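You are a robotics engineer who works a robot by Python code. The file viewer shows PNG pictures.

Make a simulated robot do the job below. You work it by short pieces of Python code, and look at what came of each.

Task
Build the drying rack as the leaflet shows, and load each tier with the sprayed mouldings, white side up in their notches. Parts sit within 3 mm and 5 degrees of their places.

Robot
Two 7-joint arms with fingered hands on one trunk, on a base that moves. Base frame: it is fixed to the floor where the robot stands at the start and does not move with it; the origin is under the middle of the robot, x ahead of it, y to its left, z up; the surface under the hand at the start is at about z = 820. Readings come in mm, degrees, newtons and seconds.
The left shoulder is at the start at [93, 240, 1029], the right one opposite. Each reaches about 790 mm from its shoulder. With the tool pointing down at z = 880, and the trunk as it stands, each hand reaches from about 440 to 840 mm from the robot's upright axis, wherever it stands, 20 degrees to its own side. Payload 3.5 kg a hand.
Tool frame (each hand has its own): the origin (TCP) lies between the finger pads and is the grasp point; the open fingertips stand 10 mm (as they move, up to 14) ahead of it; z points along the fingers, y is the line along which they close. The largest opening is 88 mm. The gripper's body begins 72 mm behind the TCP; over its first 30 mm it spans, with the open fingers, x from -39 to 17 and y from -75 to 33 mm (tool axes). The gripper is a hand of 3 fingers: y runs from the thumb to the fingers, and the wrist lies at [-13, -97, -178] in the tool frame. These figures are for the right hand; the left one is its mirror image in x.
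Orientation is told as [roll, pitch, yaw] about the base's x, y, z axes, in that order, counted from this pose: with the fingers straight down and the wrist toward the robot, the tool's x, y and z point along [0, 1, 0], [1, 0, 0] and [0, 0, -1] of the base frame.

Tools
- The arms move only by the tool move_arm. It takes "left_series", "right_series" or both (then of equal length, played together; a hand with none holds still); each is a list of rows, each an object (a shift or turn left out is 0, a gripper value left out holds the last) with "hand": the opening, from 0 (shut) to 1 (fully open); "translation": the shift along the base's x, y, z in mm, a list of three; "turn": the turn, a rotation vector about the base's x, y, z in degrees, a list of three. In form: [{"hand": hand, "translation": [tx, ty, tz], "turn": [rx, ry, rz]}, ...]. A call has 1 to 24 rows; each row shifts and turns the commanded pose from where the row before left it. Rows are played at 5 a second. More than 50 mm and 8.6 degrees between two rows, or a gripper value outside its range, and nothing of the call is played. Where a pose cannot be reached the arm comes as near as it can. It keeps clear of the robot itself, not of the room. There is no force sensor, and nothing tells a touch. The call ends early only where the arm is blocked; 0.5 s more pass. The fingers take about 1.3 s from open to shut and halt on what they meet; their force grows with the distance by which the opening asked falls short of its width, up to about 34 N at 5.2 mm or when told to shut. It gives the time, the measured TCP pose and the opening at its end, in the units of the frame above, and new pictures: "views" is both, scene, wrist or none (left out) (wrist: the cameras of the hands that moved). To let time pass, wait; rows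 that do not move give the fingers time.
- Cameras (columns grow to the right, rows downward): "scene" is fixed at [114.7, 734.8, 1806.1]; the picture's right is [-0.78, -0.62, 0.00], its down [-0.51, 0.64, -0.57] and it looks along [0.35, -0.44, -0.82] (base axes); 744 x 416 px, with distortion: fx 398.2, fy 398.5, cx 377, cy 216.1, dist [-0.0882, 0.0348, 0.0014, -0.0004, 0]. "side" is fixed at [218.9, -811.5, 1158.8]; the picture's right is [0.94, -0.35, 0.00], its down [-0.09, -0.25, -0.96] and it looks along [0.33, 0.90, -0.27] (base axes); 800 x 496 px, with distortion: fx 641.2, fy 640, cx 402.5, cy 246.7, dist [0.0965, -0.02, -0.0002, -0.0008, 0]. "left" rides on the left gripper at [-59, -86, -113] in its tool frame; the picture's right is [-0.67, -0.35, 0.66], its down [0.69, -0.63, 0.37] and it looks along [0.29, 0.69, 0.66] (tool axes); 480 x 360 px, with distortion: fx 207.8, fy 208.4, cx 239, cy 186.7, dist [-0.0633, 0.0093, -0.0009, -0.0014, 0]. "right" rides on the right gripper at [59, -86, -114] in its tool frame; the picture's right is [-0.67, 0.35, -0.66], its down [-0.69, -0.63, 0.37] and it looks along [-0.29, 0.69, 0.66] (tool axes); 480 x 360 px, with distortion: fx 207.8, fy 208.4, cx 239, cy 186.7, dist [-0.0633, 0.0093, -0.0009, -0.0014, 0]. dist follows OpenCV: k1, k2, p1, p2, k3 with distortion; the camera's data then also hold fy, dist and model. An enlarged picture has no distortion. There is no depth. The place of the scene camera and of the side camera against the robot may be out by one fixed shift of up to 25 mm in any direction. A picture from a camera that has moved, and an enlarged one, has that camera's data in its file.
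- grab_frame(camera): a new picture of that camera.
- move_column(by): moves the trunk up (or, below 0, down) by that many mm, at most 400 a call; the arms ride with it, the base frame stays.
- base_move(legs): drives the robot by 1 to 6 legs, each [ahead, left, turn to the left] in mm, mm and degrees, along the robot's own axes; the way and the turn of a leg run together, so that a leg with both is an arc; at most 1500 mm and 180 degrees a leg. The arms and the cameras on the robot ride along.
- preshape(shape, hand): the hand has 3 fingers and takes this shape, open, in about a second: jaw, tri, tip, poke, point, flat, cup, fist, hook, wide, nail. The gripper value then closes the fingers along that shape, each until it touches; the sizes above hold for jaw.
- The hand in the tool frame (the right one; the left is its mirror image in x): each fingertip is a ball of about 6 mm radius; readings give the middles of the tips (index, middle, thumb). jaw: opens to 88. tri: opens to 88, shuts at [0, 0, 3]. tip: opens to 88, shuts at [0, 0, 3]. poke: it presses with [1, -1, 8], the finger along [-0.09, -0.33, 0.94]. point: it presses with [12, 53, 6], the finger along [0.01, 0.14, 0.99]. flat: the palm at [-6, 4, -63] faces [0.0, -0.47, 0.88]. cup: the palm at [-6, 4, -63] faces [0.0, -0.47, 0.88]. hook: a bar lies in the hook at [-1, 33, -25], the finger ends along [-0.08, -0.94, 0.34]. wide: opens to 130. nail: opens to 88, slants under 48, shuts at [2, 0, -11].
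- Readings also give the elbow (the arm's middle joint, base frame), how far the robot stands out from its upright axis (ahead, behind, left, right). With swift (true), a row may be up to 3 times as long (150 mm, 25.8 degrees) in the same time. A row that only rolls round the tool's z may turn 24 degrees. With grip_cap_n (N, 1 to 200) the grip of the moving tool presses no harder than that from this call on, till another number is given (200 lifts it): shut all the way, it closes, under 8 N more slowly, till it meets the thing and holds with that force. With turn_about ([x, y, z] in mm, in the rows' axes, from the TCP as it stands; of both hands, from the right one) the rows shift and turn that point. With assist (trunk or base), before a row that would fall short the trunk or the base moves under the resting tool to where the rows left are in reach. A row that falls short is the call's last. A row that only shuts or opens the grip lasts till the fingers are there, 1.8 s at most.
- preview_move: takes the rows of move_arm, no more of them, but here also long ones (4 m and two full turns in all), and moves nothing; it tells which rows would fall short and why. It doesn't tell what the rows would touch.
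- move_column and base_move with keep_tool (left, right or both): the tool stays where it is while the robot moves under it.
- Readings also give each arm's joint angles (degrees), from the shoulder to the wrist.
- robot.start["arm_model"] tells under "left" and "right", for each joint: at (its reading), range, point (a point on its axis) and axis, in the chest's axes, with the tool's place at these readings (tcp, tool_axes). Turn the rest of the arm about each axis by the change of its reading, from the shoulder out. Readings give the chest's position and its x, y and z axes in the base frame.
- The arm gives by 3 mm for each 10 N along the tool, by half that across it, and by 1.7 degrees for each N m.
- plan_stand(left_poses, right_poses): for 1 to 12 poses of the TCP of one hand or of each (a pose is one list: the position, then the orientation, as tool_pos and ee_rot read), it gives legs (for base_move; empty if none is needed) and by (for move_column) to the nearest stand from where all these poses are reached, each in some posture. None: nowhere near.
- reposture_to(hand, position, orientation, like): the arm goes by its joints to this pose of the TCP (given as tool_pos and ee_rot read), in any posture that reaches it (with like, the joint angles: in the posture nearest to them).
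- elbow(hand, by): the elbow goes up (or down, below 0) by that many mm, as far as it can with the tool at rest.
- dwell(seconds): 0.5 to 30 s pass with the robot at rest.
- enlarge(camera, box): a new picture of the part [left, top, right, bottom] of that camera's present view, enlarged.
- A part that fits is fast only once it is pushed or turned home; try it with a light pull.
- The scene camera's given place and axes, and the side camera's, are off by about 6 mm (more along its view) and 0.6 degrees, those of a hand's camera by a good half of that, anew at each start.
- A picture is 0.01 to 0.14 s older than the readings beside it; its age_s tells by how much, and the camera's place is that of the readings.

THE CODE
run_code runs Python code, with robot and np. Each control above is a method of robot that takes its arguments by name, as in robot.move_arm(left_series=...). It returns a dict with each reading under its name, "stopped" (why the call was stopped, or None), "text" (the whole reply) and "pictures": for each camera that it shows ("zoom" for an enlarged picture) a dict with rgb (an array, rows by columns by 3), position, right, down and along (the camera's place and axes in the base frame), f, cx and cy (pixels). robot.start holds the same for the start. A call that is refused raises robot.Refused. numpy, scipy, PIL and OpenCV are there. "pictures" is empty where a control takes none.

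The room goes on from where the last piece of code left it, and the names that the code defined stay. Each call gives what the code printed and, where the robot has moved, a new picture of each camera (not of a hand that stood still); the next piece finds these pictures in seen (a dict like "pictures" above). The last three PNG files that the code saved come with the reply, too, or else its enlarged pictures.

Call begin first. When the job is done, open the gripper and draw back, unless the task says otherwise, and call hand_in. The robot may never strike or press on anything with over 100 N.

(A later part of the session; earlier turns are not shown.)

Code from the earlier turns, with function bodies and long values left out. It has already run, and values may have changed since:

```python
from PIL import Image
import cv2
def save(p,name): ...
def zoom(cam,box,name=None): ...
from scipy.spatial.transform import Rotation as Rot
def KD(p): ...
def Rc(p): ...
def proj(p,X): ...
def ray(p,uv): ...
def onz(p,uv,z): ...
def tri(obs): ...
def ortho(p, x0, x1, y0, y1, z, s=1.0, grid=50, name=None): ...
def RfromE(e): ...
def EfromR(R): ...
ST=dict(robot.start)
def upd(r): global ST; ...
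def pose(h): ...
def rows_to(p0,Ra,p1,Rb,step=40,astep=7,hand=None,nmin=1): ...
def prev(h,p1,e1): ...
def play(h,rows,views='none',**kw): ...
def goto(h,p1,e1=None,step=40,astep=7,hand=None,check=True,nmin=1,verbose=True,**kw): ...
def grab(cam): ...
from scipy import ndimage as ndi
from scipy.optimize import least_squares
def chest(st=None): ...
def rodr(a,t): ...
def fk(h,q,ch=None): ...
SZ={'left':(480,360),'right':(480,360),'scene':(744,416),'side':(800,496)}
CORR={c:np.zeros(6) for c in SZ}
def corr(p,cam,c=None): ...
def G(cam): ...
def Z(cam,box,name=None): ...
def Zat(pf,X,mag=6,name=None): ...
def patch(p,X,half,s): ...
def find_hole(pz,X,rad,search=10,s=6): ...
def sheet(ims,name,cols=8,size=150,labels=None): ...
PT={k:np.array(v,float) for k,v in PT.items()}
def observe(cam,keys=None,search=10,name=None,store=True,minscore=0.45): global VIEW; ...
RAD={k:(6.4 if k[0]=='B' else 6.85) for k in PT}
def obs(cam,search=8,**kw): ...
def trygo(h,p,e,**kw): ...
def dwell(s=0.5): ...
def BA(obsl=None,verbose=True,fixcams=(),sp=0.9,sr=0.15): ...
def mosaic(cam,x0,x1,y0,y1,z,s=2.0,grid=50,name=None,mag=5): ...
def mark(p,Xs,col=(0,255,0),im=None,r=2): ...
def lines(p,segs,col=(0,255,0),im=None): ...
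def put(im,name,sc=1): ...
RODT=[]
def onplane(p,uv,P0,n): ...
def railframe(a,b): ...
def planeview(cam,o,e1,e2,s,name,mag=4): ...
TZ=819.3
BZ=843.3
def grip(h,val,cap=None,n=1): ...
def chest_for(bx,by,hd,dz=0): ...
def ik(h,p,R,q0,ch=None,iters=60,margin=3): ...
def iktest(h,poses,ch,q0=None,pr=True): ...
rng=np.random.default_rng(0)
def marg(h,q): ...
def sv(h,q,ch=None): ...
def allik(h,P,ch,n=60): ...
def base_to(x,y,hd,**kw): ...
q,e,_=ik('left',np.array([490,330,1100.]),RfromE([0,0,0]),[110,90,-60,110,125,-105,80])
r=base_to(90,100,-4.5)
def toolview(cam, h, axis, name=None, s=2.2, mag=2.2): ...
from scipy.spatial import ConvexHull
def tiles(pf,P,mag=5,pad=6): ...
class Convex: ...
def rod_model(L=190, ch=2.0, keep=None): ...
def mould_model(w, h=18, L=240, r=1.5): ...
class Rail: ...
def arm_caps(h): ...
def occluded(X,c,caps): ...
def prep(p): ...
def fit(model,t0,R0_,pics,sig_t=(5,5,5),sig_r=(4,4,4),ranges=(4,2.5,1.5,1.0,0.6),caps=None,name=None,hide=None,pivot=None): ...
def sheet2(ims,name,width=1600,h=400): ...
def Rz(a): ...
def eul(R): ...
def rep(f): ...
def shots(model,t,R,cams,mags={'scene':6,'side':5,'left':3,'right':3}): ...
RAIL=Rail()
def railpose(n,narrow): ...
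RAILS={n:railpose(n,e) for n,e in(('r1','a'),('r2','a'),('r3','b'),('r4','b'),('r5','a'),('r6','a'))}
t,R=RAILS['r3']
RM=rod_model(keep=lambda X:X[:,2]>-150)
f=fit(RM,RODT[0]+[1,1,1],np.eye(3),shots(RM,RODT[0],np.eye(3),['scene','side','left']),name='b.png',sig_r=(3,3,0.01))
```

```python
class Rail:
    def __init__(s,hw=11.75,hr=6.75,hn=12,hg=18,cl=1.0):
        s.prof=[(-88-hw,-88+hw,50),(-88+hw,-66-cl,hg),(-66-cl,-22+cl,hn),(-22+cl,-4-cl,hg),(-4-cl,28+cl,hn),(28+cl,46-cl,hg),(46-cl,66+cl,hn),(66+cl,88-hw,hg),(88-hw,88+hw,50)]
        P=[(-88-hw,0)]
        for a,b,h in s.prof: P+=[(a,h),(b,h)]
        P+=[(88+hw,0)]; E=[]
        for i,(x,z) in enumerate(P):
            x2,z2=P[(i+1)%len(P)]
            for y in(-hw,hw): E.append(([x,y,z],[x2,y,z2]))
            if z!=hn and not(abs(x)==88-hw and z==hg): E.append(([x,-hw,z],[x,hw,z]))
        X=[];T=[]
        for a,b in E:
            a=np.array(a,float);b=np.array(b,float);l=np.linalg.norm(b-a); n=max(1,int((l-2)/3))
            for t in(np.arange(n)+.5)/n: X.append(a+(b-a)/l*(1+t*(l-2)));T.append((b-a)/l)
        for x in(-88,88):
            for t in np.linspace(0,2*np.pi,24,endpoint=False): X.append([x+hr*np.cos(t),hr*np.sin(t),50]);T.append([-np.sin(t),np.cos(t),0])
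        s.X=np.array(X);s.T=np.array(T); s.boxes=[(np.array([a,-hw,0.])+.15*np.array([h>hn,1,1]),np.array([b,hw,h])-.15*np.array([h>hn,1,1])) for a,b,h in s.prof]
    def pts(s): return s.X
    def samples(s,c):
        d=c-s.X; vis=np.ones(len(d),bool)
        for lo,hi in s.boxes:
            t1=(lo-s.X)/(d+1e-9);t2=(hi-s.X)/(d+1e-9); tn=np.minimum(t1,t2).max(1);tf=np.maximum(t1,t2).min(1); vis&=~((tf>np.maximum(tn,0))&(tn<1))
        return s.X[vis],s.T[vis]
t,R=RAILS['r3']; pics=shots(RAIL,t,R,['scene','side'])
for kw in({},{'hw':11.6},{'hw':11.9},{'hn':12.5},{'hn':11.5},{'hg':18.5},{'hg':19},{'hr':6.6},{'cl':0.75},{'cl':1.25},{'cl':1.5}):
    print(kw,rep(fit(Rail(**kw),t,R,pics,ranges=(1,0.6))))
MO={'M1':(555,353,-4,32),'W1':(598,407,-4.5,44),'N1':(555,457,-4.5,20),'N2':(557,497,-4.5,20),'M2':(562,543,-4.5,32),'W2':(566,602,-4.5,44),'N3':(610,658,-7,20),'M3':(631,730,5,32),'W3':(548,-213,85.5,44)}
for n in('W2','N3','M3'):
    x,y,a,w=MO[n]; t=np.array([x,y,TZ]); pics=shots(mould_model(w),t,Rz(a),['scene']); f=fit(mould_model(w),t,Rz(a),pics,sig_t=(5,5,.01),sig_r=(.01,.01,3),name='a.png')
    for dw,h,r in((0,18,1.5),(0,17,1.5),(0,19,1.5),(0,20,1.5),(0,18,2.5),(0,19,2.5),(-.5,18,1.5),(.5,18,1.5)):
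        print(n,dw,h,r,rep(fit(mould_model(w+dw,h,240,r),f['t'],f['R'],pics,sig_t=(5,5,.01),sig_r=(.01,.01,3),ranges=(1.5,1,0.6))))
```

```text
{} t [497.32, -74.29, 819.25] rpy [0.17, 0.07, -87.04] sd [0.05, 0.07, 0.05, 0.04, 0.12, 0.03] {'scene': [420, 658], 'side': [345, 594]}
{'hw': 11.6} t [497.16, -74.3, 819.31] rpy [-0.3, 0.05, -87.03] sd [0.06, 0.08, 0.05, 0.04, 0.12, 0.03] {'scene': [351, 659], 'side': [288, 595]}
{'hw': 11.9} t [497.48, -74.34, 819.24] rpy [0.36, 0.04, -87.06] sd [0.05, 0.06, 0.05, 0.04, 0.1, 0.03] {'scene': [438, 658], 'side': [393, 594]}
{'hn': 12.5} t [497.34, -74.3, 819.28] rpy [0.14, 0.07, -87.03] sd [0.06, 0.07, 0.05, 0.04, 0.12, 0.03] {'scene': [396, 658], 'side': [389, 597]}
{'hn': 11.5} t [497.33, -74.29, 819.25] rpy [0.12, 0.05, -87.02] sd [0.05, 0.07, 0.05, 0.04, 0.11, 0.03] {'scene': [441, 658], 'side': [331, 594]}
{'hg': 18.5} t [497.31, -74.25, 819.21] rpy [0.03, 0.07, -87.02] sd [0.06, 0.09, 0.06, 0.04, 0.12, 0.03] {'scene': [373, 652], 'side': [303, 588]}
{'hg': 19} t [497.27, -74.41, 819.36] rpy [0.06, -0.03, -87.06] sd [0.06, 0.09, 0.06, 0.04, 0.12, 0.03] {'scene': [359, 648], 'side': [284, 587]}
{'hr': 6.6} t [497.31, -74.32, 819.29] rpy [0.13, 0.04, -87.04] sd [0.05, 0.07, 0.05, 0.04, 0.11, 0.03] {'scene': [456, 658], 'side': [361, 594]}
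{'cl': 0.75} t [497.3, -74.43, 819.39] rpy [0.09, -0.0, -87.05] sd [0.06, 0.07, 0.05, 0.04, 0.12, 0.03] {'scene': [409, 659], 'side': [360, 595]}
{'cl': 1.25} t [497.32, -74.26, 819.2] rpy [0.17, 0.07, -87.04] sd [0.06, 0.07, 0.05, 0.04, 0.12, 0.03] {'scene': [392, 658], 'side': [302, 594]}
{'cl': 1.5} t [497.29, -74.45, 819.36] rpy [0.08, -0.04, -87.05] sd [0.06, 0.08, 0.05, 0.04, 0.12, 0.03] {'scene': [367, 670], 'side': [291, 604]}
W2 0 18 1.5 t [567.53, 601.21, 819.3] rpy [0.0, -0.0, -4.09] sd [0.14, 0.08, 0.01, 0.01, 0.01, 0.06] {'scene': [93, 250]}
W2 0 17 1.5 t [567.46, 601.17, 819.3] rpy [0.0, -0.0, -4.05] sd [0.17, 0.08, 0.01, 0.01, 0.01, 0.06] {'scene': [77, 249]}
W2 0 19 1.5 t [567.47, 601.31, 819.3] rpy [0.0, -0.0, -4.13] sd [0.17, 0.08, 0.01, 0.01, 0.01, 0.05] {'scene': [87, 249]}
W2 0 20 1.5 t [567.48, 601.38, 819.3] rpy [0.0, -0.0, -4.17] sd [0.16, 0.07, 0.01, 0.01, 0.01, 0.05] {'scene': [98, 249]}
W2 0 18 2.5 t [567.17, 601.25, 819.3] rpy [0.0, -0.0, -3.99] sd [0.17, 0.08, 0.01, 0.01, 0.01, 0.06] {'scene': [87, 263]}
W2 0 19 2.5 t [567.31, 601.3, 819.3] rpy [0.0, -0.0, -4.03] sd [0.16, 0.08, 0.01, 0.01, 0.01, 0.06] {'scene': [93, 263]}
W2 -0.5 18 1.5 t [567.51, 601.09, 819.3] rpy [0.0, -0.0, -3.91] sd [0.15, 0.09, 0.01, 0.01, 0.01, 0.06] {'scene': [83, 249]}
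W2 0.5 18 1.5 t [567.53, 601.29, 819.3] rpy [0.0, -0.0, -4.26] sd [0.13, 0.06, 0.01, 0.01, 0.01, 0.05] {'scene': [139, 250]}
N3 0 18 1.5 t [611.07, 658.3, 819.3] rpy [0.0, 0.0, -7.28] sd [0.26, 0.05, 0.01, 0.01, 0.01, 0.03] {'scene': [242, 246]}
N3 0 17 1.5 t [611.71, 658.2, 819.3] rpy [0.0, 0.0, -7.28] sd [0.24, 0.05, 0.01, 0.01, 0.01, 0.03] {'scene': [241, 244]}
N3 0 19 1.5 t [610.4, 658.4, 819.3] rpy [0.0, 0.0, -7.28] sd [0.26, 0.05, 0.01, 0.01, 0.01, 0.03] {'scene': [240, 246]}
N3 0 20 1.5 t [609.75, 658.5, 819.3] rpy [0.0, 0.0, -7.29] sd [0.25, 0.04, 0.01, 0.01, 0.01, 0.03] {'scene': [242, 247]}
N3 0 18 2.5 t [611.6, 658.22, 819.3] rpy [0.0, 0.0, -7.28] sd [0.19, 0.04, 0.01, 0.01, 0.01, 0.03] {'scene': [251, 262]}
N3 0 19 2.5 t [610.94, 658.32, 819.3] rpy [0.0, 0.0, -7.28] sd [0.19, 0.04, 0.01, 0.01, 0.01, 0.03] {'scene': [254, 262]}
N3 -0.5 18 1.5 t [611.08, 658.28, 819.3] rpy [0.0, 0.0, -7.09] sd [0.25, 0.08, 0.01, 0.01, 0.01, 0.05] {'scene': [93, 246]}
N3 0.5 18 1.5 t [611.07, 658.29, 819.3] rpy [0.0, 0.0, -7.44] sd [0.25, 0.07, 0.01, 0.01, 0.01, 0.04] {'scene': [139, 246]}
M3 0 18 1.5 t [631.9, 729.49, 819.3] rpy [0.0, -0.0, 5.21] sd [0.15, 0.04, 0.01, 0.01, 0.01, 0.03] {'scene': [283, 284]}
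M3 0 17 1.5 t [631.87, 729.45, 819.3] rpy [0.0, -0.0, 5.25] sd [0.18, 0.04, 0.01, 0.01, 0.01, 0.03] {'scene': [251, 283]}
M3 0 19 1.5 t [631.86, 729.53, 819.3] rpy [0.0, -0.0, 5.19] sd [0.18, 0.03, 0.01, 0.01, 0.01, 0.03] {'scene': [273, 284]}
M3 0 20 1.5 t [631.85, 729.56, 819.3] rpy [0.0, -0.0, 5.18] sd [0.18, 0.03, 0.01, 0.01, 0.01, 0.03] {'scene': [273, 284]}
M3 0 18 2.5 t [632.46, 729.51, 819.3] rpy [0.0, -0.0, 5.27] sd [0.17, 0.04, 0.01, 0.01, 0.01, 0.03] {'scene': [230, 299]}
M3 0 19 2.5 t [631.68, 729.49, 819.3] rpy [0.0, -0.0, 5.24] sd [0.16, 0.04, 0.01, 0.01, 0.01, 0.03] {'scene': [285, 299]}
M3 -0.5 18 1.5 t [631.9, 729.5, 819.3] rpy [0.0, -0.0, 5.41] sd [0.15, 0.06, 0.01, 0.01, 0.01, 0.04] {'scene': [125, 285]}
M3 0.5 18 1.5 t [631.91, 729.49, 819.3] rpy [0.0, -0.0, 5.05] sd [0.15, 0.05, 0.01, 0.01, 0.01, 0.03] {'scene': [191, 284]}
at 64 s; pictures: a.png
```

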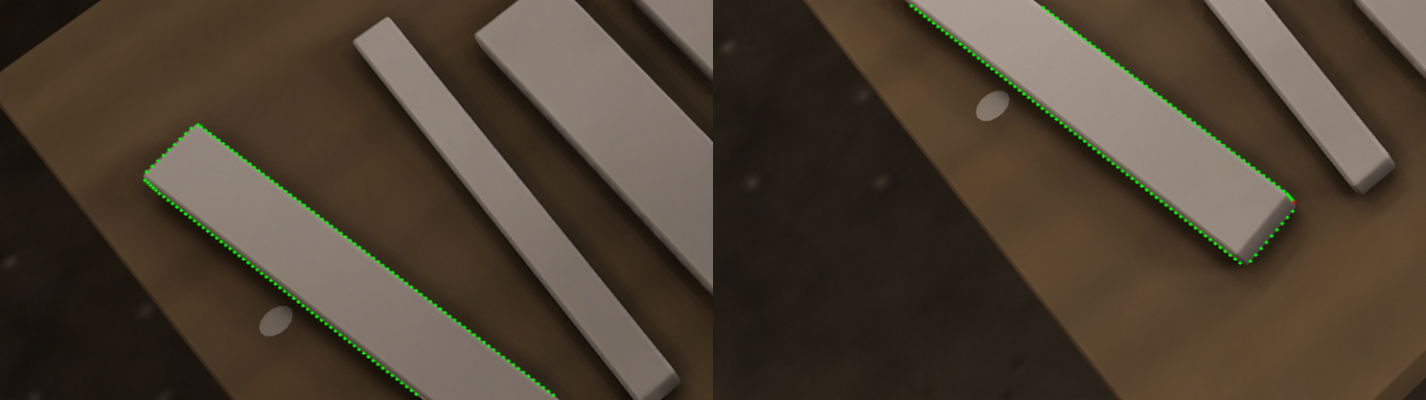

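```python
t=np.array([567.5,601.3,TZ]); pics=shots(mould_model(45),t,Rz(-4.2),['scene'])
for w in(44.5,45,45.5,46): print(w,rep(fit(mould_model(w,18.5),t,Rz(-4.2),pics,sig_t=(5,5,.01),sig_r=(.01,.01,3),ranges=(1.5,1,0.6))))
t=np.array([556,353,TZ]); pics=shots(mould_model(32),t,Rz(-4),['scene','side'])
for h in(17,18,19,20): print(h,rep(fit(mould_model(32,h),t,Rz(-4),pics,sig_t=(5,5,.01),sig_r=(.01,.01,3),name='a.png')))
# rail ridge edges seen from above by the right wrist camera
pf=G('right')
def pnp(pf,keys,search=5,pr=True):
    cam=pf['cam']; O=[]
    for k in keys:
        pz=Zat(pf,PT[k])
        if pz is None: continue
        if occluded(PT[k][None],np.array(pf['position']),arm_caps('left')+arm_caps('right'))[0]: continue
        f=find_hole(pz,PT[k],RAD[k],search)
        if f['score']>0.4 and f['res']<0.2: O.append((k,pz['raw'],f['uv']))
    c0=CORR[cam]; s=np.array([np.radians(.1)]*3+[1.2]*3)
    def fun(x):
        r=[x]
        for k,raw,uv in O:
            q=corr(raw,cam,c0+x*s); r.append((proj(q,PT[k])[0]-uv)/raw['f']*np.linalg.norm(PT[k]-q['position'])/0.08)
        return np.concatenate(r)
    f=least_squares(fun,np.zeros(6),loss='soft_l1'); c=c0+f.x*s; q=corr(pf['raw'],cam,c); q['c']=c; q['n']=len(O); q['d']=q['position']-pf['position']
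    if pr: print('pnp',cam,[o[0] for o in O],'shift',q['d'],'rot',np.round(np.degrees(f.x[:3]*s[:3]),2).tolist(),'res',np.round(np.abs(f.fun[6:]).max()*0.08,2) if O else None)
    return q
pf=pnp(pf,list(PT))
t,R=RAILS['r2']; 
pz=tiles(pf,RAIL.pts()@R.T+t,2.5); print(len(pz))
for n in('r2','r3'):
  t,R=RAILS[n]
  for pz in tiles(pf,RAIL.pts()@R.T+t,4):
    xs=np.arange(-80,80,0.1); prof=0; 
    for yy in np.linspace(-8,8,17):
        uv=proj(pz,np.c_[xs,np.full(len(xs),yy),np.full(len(xs),18)]@R.T+t); prof=prof+ndi.map_coordinates(pz['rgb'].mean(2),[uv[:,1],uv[:,0]],order=1,cval=np.nan)
    g=np.abs(ndi.gaussian_filter1d(prof/17,1.5,order=1)); from scipy.signal import find_peaks
    k,_=find_peaks(np.nan_to_num(g),height=0.8); print(n,[(round(xs[i],1),round(g[i],1)) for i in k])
print('cam in rail frame',[(np.array(pf['position'])-RAILS[n][0])@RAILS[n][1] for n in('r2','r3')])
```

```text
(np.float64(26.3), np.float64(1.2)), (np.float64(28.4), np.float64(1.8)), (np.float64(29.1), np.float64(7.6)), (np.float64(29.7), np.float64(2.7)), (np.float64(44.2), np.float64(0.8)), (np.float64(44.9), np.float64(12.2)), (np.float64(45.6), np.float64(1.9)), (np.float64(47.8), np.float64(1.1)), (np.float64(48.7), np.float64(0.9)), (np.float64(49.6), np.float64(1.6)), (np.float64(50.3), np.float64(1.3)), (np.float64(52.0), np.float64(1.1)), (np.float64(62.2), np.float64(0.9)), (np.float64(64.2), np.float64(0.8)), (np.float64(65.7), np.float64(1.5)), (np.float64(66.1), np.float64(1.2)), (np.float64(67.0), np.float64(6.6)), (np.float64(67.6), np.float64(2.3)), (np.float64(72.2), np.float64(0.9)), (np.float64(75.6), np.float64(2.0)), (np.float64(76.7), np.float64(1.5)), (np.float64(77.4), np.float64(1.6))]
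r2 [(np.float64(-67.4), np.float64(2.0)), (np.float64(-66.7), np.float64(1.5)), (np.float64(-66.0), np.float64(4.1)), (np.float64(-63.6), np.float64(1.3)), (np.float64(-62.7), np.float64(1.4)), (np.float64(-61.8), np.float64(1.3)), (np.float64(-60.8), np.float64(0.9)), (np.float64(-60.1), np.float64(0.9)), (np.float64(-26.7), np.float64(0.9)), (np.float64(-26.0), np.float64(0.9)), (np.float64(-23.7), np.float64(0.9)), (np.float64(-21.4), np.float64(1.7)), (np.float64(-20.8), np.float64(9.6)), (np.float64(-20.2), np.float64(2.5)), (np.float64(-5.8), np.float64(1.1)), (np.float64(-5.0), np.float64(14.7)), (np.float64(-4.2), np.float64(4.9)), (np.float64(-1.8), np.float64(1.5)), (np.float64(-0.7), np.float64(1.3)), (np.float64(0.7), np.float64(2.3)), (np.float64(2.9), np.float64(0.9)), (np.float64(23.8), np.float64(1.4)), (np.float64(26.2), np.float64(1.1)), (np.float64(28.3), np.float64(1.4)), (np.float64(29.1), np.float64(7.0)), (np.float64(29.6), np.float64(2.4)), (np.float64(44.8), np.float64(11.3)), (np.float64(45.5), np.float64(1.6))]
r2 [(np.float64(-21.3), np.float64(1.7)), (np.float64(-20.8), np.float64(9.3)), (np.float64(-20.2), np.float64(2.5)), (np.float64(-5.7), np.float64(1.0)), (np.float64(-5.0), np.float64(13.9)), (np.float64(-4.1), np.float64(4.6)), (np.float64(-1.8), np.float64(1.3)), (np.float64(-0.6), np.float64(1.1)), (np.float64(0.4), np.float64(2.4)), (np.float64(2.4), np.float64(1.1)), (np.float64(22.2), np.float64(0.8)), (np.float64(24.2), np.float64(1.6)), (np.float64(26.3), np.float64(0.9)), (np.float64(28.4), np.float64(1.8)), (np.float64(29.1), np.float64(6.8)), (np.float64(29.6), np.float64(2.4))]
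r2 [(np.float64(-76.4), np.float64(1.1)), (np.float64(-75.4), np.float64(2.3)), (np.float64(-72.0), np.float64(0.8)), (np.float64(-71.4), np.float64(0.9)), (np.float64(-69.7), np.float64(0.9)), (np.float64(-68.7), np.float64(1.2)), (np.float64(-67.9), np.float64(8.0)), (np.float64(-66.8), np.float64(1.2)), (np.float64(-66.0), np.float64(3.6)), (np.float64(-63.7), np.float64(1.2)), (np.float64(-62.8), np.float64(1.3)), (np.float64(-61.9), np.float64(1.3)), (np.float64(-60.8), np.float64(1.0)), (np.float64(-26.5), np.float64(0.8)), (np.float64(-23.8), np.float64(0.9)), (np.float64(-21.4), np.float64(1.7)), (np.float64(-20.8), np.float64(8.7)), (np.float64(-20.2), np.float64(2.0)), (np.float64(-5.8), np.float64(0.9)), (np.float64(-5.0), np.float64(13.2)), (np.float64(-4.2), np.float64(4.4)), (np.float64(-1.7), np.float64(1.3)), (np.float64(-0.4), np.float64(1.1)), (np.float64(0.5), np.float64(2.2)), (np.float64(2.7), np.float64(0.9)), (np.float64(24.0), np.float64(1.3)), (np.float64(26.1), np.float64(0.8)), (np.float64(28.3), np.float64(1.3)), (np.float64(29.0), np.float64(6.9)), (np.float64(29.6), np.float64(2.6))]
r3 [(np.float64(-77.4), np.float64(1.2)), (np.float64(-76.7), np.float64(1.1)), (np.float64(-71.5), np.float64(1.0)), (np.float64(-68.6), np.float64(1.6)), (np.float64(-68.0), np.float64(4.3)), (np.float64(-67.2), np.float64(0.8)), (np.float64(-66.7), np.float64(1.1)), (np.float64(-65.1), np.float64(1.0)), (np.float64(-62.5), np.float64(1.1)), (np.float64(-27.2), np.float64(1.3)), (np.float64(-26.2), np.float64(1.2)), (np.float64(-25.3), np.float64(1.0)), (np.float64(-24.1), np.float64(0.9)), (np.float64(-21.7), np.float64(4.0)), (np.float64(-21.0), np.float64(12.3)), (np.float64(-20.3), np.float64(1.2)), (np.float64(-5.9), np.float64(1.5)), (np.float64(-5.2), np.float64(6.8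)), (np.float64(-4.5), np.float64(1.2)), (np.float64(-2.5), np.float64(0.9)), (np.float64(-0.2), np.float64(0.8)), (np.float64(21.3), np.float64(0.8)), (np.float64(23.4), np.float64(1.3)), (np.float64(24.4), np.float64(1.2)), (np.float64(25.5), np.float64(1.0)), (np.float64(26.5), np.float64(1.0)), (np.float64(27.5), np.float64(2.7)), (np.float64(28.9), np.float64(10.6)), (np.float64(29.6), np.float64(1.0))]
r3 [(np.float64(-71.4), np.float64(0.9)), (np.float64(-68.5), np.float64(1.9)), (np.float64(-67.9), np.float64(4.7)), (np.float64(-66.7), np.float64(1.1)), (np.float64(-64.9), np.float64(0.9)), (np.float64(-62.3), np.float64(1.1)), (np.float64(-27.2), np.float64(1.3)), (np.float64(-26.2), np.float64(1.3)), (np.float64(-25.3), np.float64(0.9)), (np.float64(-24.4), np.float64(1.0)), (np.float64(-24.0), np.float64(1.0)), (np.float64(-21.6), np.float64(4.2)), (np.float64(-21.0), np.float64(12.7)), (np.float64(-20.3), np.float64(1.1)), (np.float64(-5.8), np.float64(1.6)), (np.float64(-5.2), np.float64(7.2)), (np.float64(-4.4), np.float64(1.4)), (np.float64(-2.4), np.float64(0.9)), (np.float64(-0.1), np.float64(0.8)), (np.float64(23.4), np.float64(1.3)), (np.float64(24.4), np.float64(1.2)), (np.float64(25.6), np.float64(1.0)), (np.float64(26.6), np.float64(1.1)), (np.float64(27.5), np.float64(2.7)), (np.float64(28.9), np.float64(11.3)), (np.float64(29.7), np.float64(1.1))]
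r3 [(np.float64(-28.3), np.float64(1.0)), (np.float64(-26.7), np.float64(1.9)), (np.float64(-25.7), np.float64(1.6)), (np.float64(-23.9), np.float64(1.0)), (np.float64(-21.6), np.float64(4.8)), (np.float64(-21.0), np.float64(14.6)), (np.float64(-20.3), np.float64(1.0)), (np.float64(-5.8), np.float64(1.9)), (np.float64(-5.2), np.float64(8.1)), (np.float64(-4.5), np.float64(1.4)), (np.float64(-2.6), np.float64(0.9)), (np.float64(-0.6), np.float64(1.2)), (np.float64(0.8), np.float64(1.0)), (np.float64(2.3), np.float64(0.8)), (np.float64(21.8), np.float64(1.1)), (np.float64(23.8), np.float64(1.7)), (np.float64(24.7), np.float64(1.2)), (np.float64(25.7), np.float64(1.1)), (np.float64(26.7), np.float64(1.1)), (np.float64(27.5), np.float64(3.2)), (np.float64(28.1), np.float64(0.9)), (np.float64(28.9), np.float64(12.6)), (np.float64(29.7), np.float64(0.9))]
r3 [(np.float64(-28.4), np.float64(1.0)), (np.float64(-26.7), np.float64(1.6)), (np.float64(-25.8), np.float64(1.5)), (np.float64(-24.0), np.float64(1.0)), (np.float64(-21.6), np.float64(4.7)), (np.float64(-20.9), np.float64(14.3)), (np.float64(-20.3), np.float64(1.1)), (np.float64(-5.7), np.float64(1.8)), (np.float64(-5.1), np.float64(7.9)), (np.float64(-4.4), np.float64(1.5)), (np.float64(-2.4), np.float64(0.9)), (np.float64(-0.4), np.float64(1.1)), (np.float64(0.9), np.float64(0.9)), (np.float64(2.6), np.float64(0.8)), (np.float64(21.8), np.float64(1.0)), (np.float64(23.8), np.float64(1.6)), (np.float64(24.6), np.float64(1.2)), (np.float64(25.6), np.float64(1.0)), (np.float64(26.0), np.float64(1.0)), (np.float64(26.7), np.float64(1.1)), (np.float64(27.6), np.float64(3.0)), (np.float64(29.0), np.float64(12.0)), (np.float64(29.7), np.float64(1.1)), (np.float64(44.0), np.float64(1.1)), (np.float64(44.7), np.float64(6.6)), (np.float64(45.4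), np.float64(1.1)), (np.float64(61.3), np.float64(1.3)), (np.float64(61.8), np.float64(1.3)), (np.float64(63.6), np.float64(1.2)), (np.float64(65.0), np.float64(3.6)), (np.float64(65.7), np.float64(1.2)), (np.float64(66.8), np.float64(8.3)), (np.float64(67.7), np.float64(1.2)), (np.float64(75.4), np.float64(2.5)), (np.float64(76.4), np.float64(1.1)), (np.float64(77.1), np.float64(1.0)), (np.float64(77.9), np.float64(0.8))]
cam in rail frame [array([ 13.7,  36.7, 410.5]), array([ -17.9, -101.6,  410.5])]
at 64 s; pictures: a.png
```

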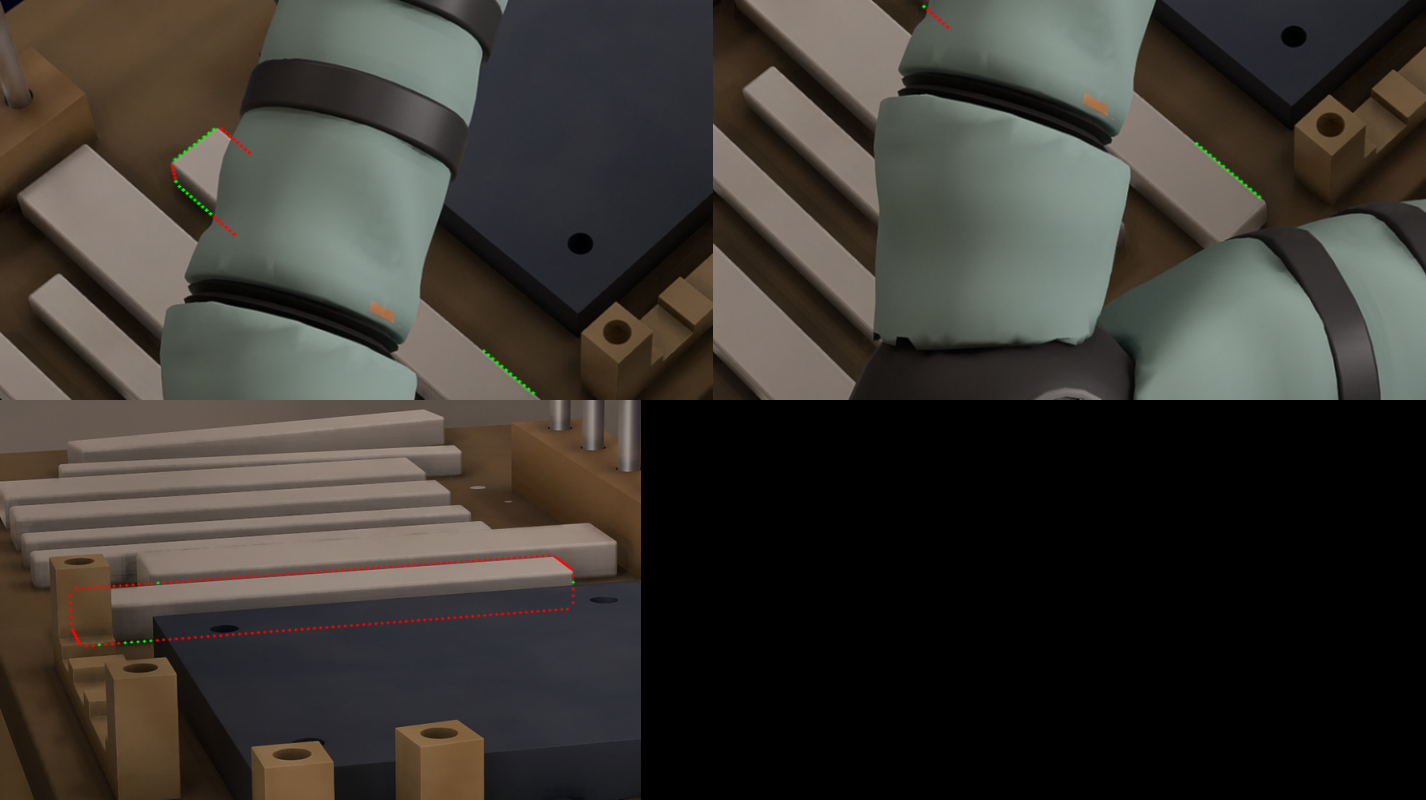

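```python
_src_prof=None
def make_rail():
    r=Rail(hw=11.85,hr=6.7); return r
class Rail2(Rail):
    def __init__(s,hw=11.85,hr=6.7,hn=12,hg=18):
        s.prof=[(-88-hw,-88+hw,50),(-88+hw,-68,hg),(-68,-21,hn),(-21,-5,hg),(-5,29,hn),(29,45,hg),(45,67,hn),(67,88-hw,hg),(88-hw,88+hw,50)]
        P=[(-88-hw,0)]
        for a,b,h in s.prof: P+=[(a,h),(b,h)]
        P+=[(88+hw,0)]; E=[]
        for i,(x,z) in enumerate(P):
            x2,z2=P[(i+1)%len(P)]
            for y in(-hw,hw): E.append(([x,y,z],[x2,y,z2]))
            if z!=hn and not(abs(x)==88-hw and z==hg): E.append(([x,-hw,z],[x,hw,z]))
        X=[];T=[]
        for a,b in E:
            a=np.array(a,float);b=np.array(b,float);l=np.linalg.norm(b-a); n=max(1,int((l-2)/3))
            for t in(np.arange(n)+.5)/n: X.append(a+(b-a)/l*(1+t*(l-2)));T.append((b-a)/l)
        for x in(-88,88):
            for t in np.linspace(0,2*np.pi,24,endpoint=False): X.append([x+hr*np.cos(t),hr*np.sin(t),50]);T.append([-np.sin(t),np.cos(t),0])
        s.X=np.array(X);s.T=np.array(T); s.boxes=[(np.array([a,-hw,0.])+.15*np.array([h>hn,1,1]),np.array([b,hw,h])-.15*np.array([h>hn,1,1])) for a,b,h in s.prof]
RAIL=Rail2(); WID={'N':20,'M':32,'W':45}; NOTCH={'N':56,'M':12,'W':-44.5}
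def nudge(h,d=(0,0,0),rv=(0,0,0),about=None,step=10,hand=None,nmin=1,**kw):
    d=np.array(d,float);rv=np.array(rv,float); n=int(max(nmin,np.ceil(np.linalg.norm(d)/step),np.ceil(np.linalg.norm(rv)/3)))
    rows=[{'translation':(d/n).tolist(),'turn':(rv/n).tolist()} for i in range(n)]
    if hand is not None:
        for r in rows: r['hand']=hand
    if about is not None: kw['turn_about']=(np.array(about)-pose(h)[0]).tolist()
    return play(h,rows,**kw)
def st(h): print(h,ST[h+'_tool_pos'],ST[h+'_ee_rot'],'w',ST[h+'_gripper_width'],'tips',ST[h+'_fingertips'],'q',np.round(ST[h+'_joint angles']).astype(int).tolist(),'el',ST[h+'_elbow'])
def look(X,cams,name='a.png',mags={'scene':6,'side':6,'left':2.5,'right':3},marks=None):
    ims=[]
    for c in cams:
        pz=Zat(G(c),X,mags[c])
        if pz is not None: ims.append(pz['rgb'] if marks is None else mark(pz,marks))
    sheet2(ims,name,h=450)
def tipsw(h):
    p,R=pose(h); return np.array([p+R@np.array(t) for t in ST[h+'_fingertips']])
upd(robot.preshape(shape='tri',hand='left'))
RODT=[np.array([750.3,384.0,1013.3]),np.array([755.1,444.0,1013.3]),np.array([759.7,503.8,1013.3]),np.array([764.4,563.6,1013.3])]
goto('left',RODT[0]+[0,0,45],[0,0,0],hand=0.45); goto('left',RODT[0]+[0,0,15],[0,0,0]); st('left')
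look(RODT[0],['side','scene','left'],marks=tipsw('left'))
```

```text
left at [751.8, 384.3, 1060.4] [0.1, 0.0, 0.1] w 39.2 err [1.5 0.3 2.1]
left at [749.5, 384.7, 1027.8] [0.1, 0.0, 0.1] w 39.2 err [-0.8  0.7 -0.5]
left [749.5, 384.7, 1027.8] [0.1, 0.0, 0.1] w 39.2 tips [[-7.2, 24.7, 3.0], [7.5, 26.4, 3.3], [-0.2, -26.5, 3.7]] q [98, 81, -55, 89, 107, -96, 66] el [423.3, 546.1, 1109.0]
at 68 s; pictures: scene, left, side, a.png
```

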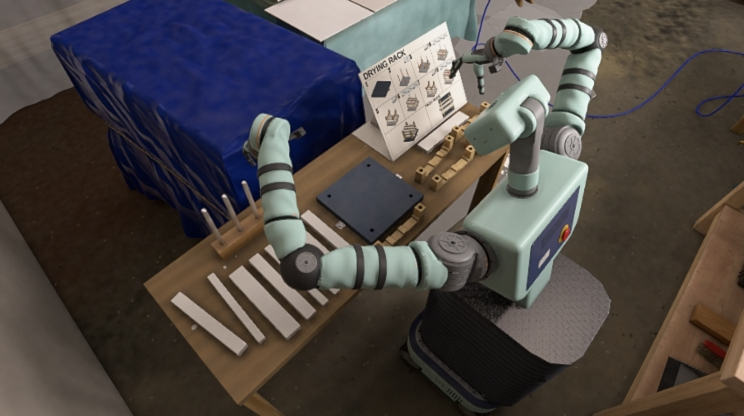

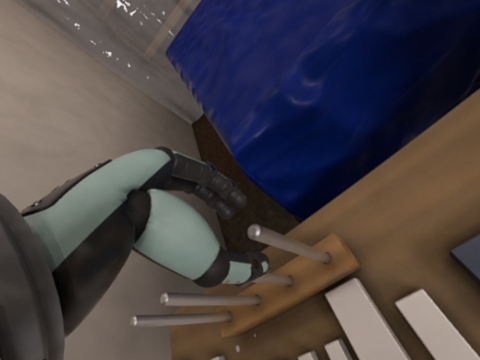

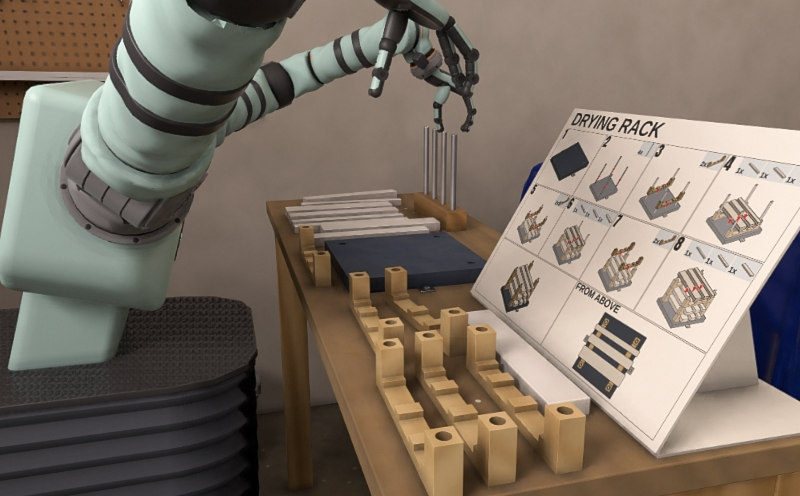

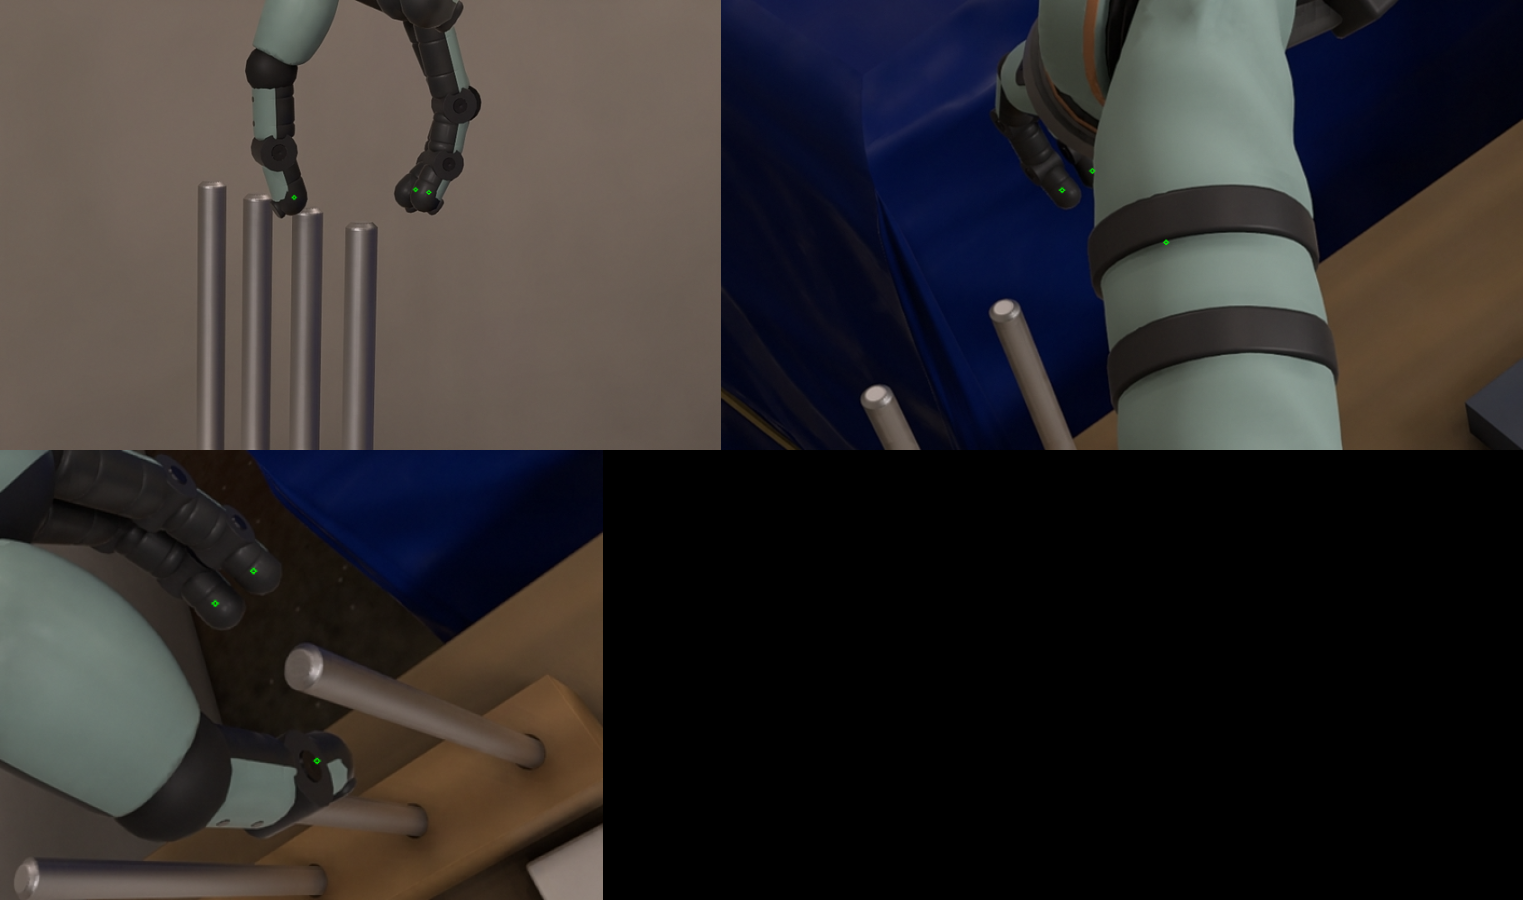

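```python
nudge('left',[0.5,-0.3,-36],step=12)
grip('left',0.25); st('left')
grip('left',0,cap=12); dwell(0.5); st('left')
RM=rod_model(keep=lambda X:X[:,2]>-150)
f=fit(RM,RODT[0],np.eye(3),shots(RM,RODT[0],np.eye(3),['side','left']),name='b.png',sig_r=(3,3,0.01)); print(rep(f))
look(RODT[0]-[0,0,22],['side','left'],mags={'side':6,'left':4})
```

```text
left [750.6, 383.6, 991.9] [0.1, 0.0, 0.1] w 21.5 tips [[-8.0, 16.9, 3.1], [7.8, 16.6, 3.3], [0.3, -18.3, 1.7]] q [94, 81, -56, 92, 103, -90, 67] el [422.3, 552.7, 1096.7]
left [749.3, 384.0, 990.2] [0.1, 0.0, 0.1] w 4.8 tips [[-7.4, 7.0, 3.3], [7.4, 8.1, 3.0], [0.4, -8.3, 2.3]] q [94, 82, -56, 93, 103, -90, 67] el [422.3, 552.7, 1096.7]
t [749.16, 385.4, 1013.25] rpy [-0.53, -0.07, 0.0] sd [0.24, 0.3, 0.64, 0.2, 0.15, 0.01] {'side': [165, 180], 'left': [75, 104]}
at 74 s; pictures: scene, left, side, b.png, a.png
```

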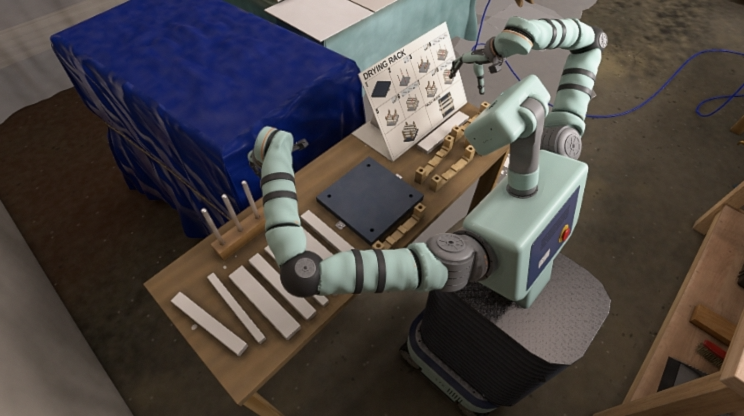

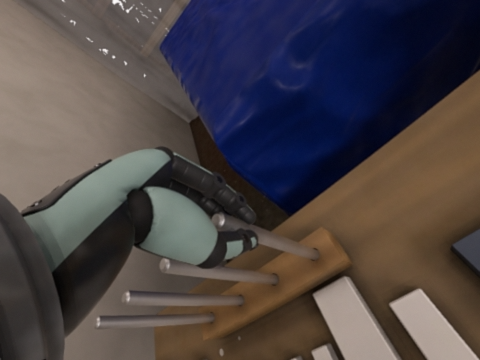

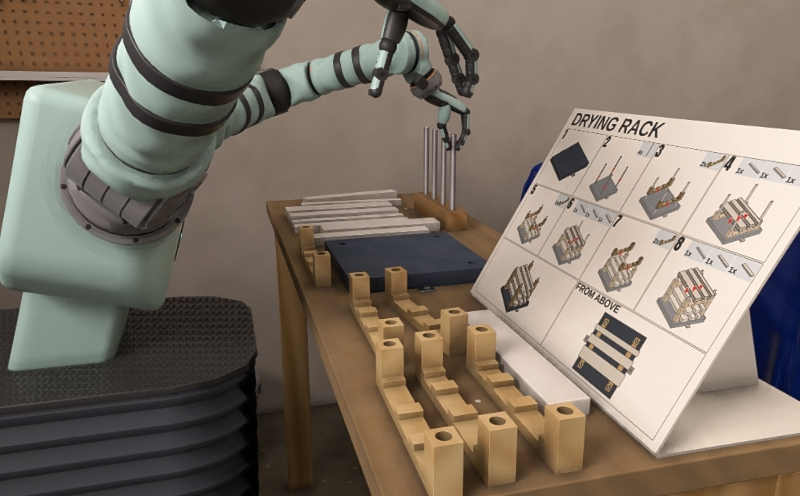

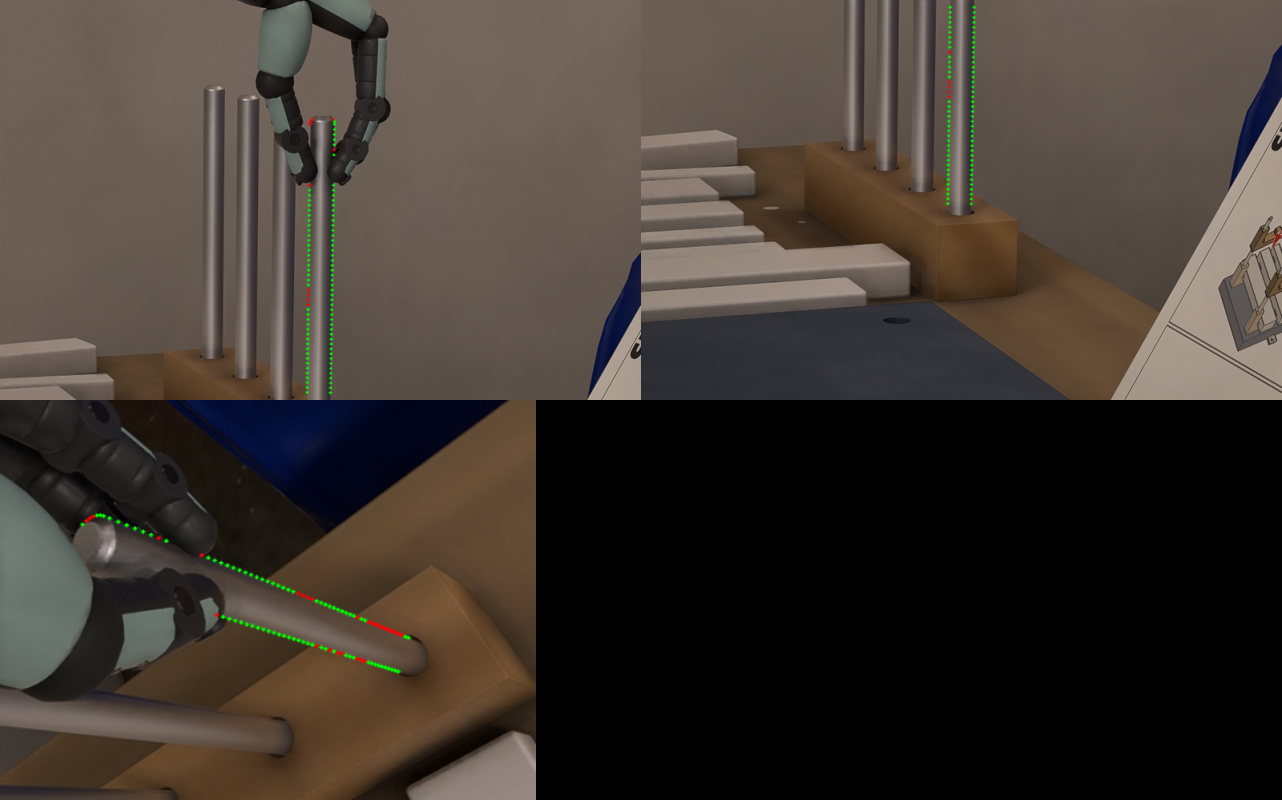

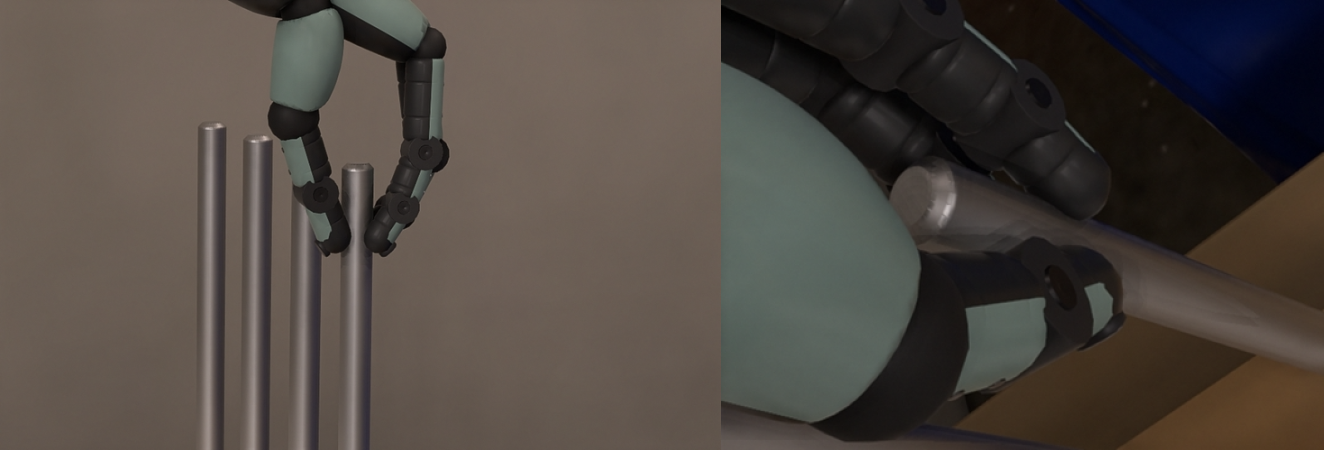

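```python
nudge('left',[0,0,60],step=8); dwell(0.5); st('left')
p,R=pose('left')
look(p-[0,0,120],['side','scene','left'],mags={'side':4,'scene':5,'left':3})
```

```text
left [750.2, 384.8, 1050.2] [0.1, 0.0, 0.1] w 5.1 tips [[-8.2, 6.9, 2.6], [7.4, 8.1, 3.0], [0.4, -8.3, 2.3]] q [101, 80, -55, 87, 110, -100, 66] el [426.7, 540.2, 1117.4]
at 76 s; pictures: scene, left, side, a.png
```

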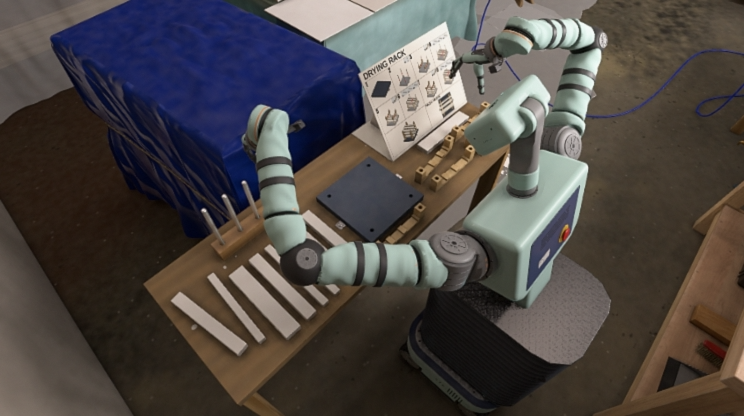

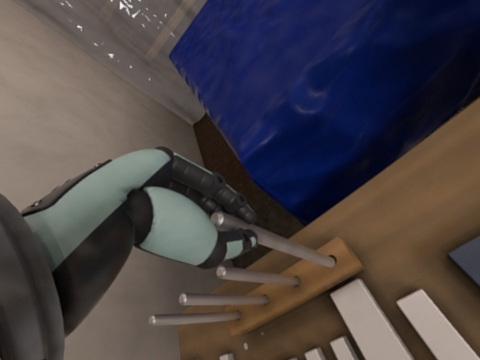

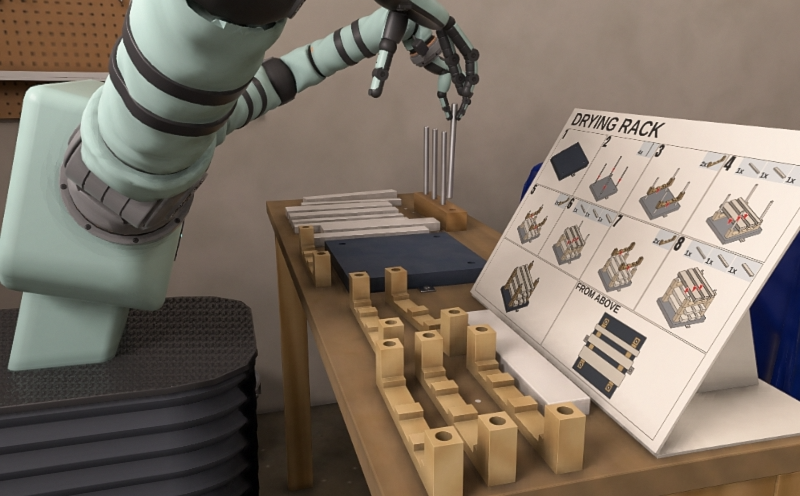

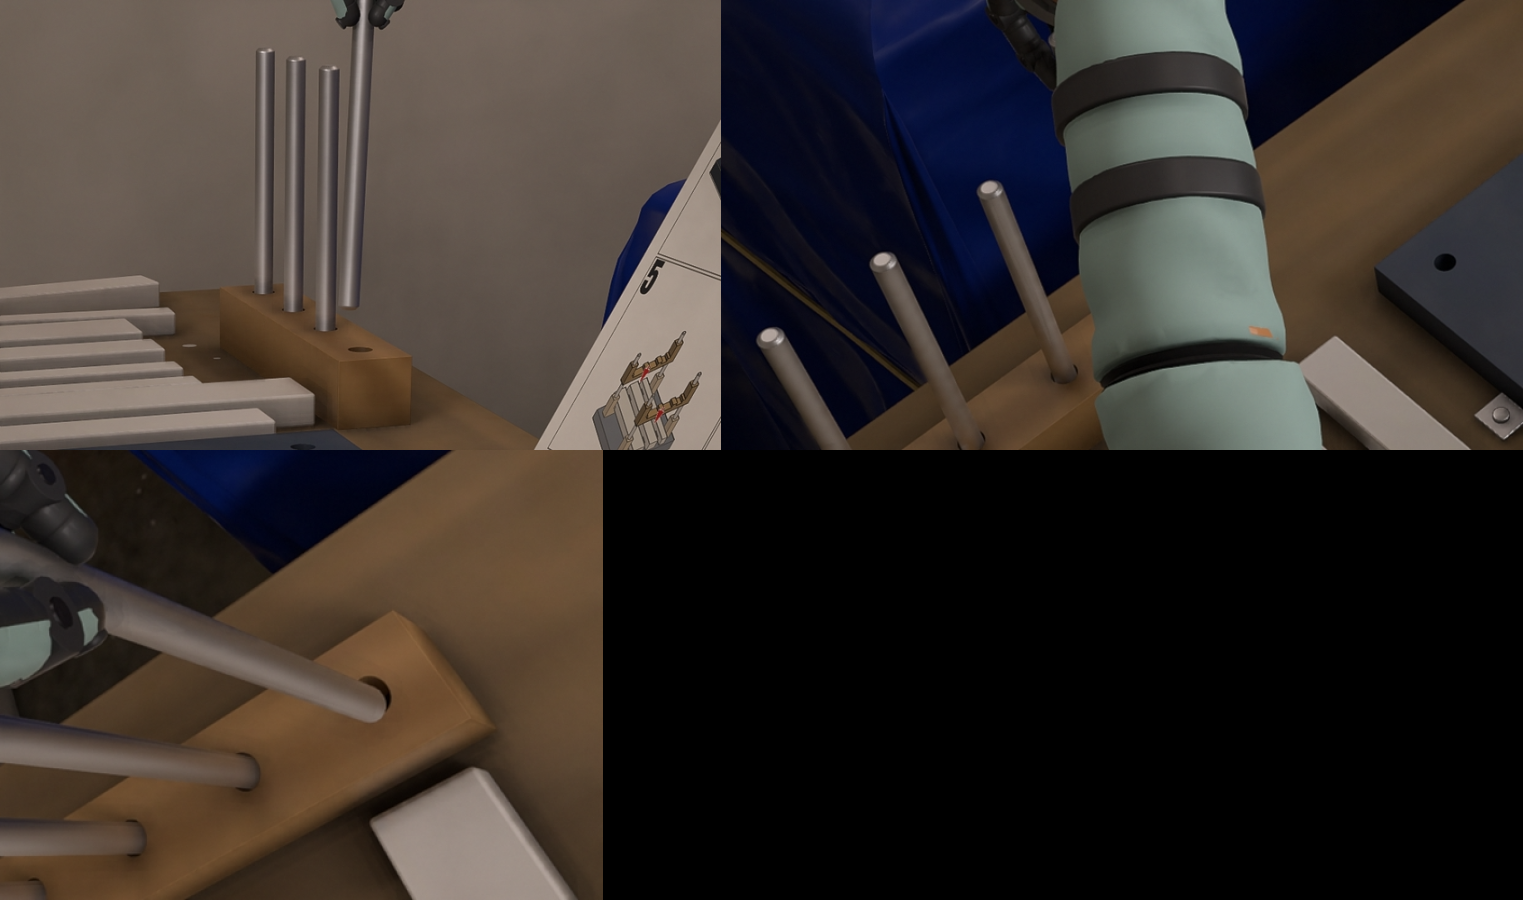

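```python
def score(f): return sum(v[0] for v in f['st'].values())
def fit_multi(model,starts,pics,name=None,**kw):
    caps=arm_caps('left')+arm_caps('right'); best=None
    for t,R in starts:
        try: f=fit(model,t,R,pics,caps=caps,ranges=(4,2.5,1.2,0.7),**kw)
        except RuntimeError: continue
        if best is None or score(f)>score(best): best=f
    return fit(model,best['t'],best['R'],pics,caps=caps,ranges=(1.2,0.8,0.6),name=name,**kw)
BK=['BFL','BFR','BNL','BNR']; FREE=set(PT)
def wrist(h,pr=False): return pnp(G(h),[k for k in PT if k in FREE],pr=pr)
RMF=rod_model(190,2.0)
HELD={}
def hold(h,t,R):
    p,Rt=pose(h); HELD[h]=(Rt.T@(t-p),Rt.T@R)
def heldpose(h):
    p,Rt=pose(h); return p+Rt@HELD[h][0],Rt@HELD[h][1]
def meas_rod(h='left',wide=False,cams=('side','scene','right'),name='a.png',zmin=None):
    t,R=heldpose(h); cs=[wrist(c) if c in('left','right') else G(c) for c in cams]
    pics=shots(RMF,t,R,cs); g=t-R[:,2]*25
    starts=[(t,R)]
    if wide:
        for a in(-2.5,0,2.5):
            for b in(-2.5,0,2.5):
                Q=Rot.from_rotvec([a,b,0],degrees=True).as_matrix()@R; starts.append((g+Q[:,2]*25,Q))
    f=fit_multi(RMF,starts,pics,name=name,sig_t=(4,4,2),sig_r=(4,4,0.01),hide=lambda X,c:X[:,2]<BZ+0.5)
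    f['bot']=f['t']-f['R'][:,2]*190; f['tilt']=np.degrees(f['R'][:2,2]); hold(h,f['t'],f['R'])
    print('rod top',f['t'].round(1),'bot',f['bot'].round(2).tolist(),'lean',f['tilt'].round(2).tolist(),f['st'],'sd',f['sd'][:3].round(2).tolist(),[c.get('n') for c in cs]); return f
p,R=pose('left'); hold('left',p+[0,0,23],np.eye(3))
goto('right',[470,-150,1125],[0,0,25])
goto('left',[700,280,1050],[0,0,-5],step=25); goto('left',[PT['BFR'][0],PT['BFR'][1],1040],[0,0,-20],step=25); dwell(0.5); st('left')
f=meas_rod(wide=True)
```

```text
Traceback (most recent call last):
  File "code34", line 30, in <module>
    goto('right',[470,-150,1125],[0,0,25])
    ~~~~^^^^^^^^^^^^^^^^^^^^^^^^^^^^^^^^^^
  File "code6", line 17, in goto
    raise RuntimeError('PREVIEW '+t['text'])
RuntimeError: PREVIEW right hand would fall short: row 5 (row 5: joint 7 at its end (1 is at the shoulder); short by 3.0 mm and 5.0 degrees; another posture of the arm reaches the last pose; with assist the robot looks for a place from which the rows are in reach)
right fingertips at the last pose, as now bent (base frame): [[512.0, -125.0, 1123.0], [519.0, -138.0, 1122.0], [424.0, -172.0, 1125.0]]
at 76 s; pictures: scene, side
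```

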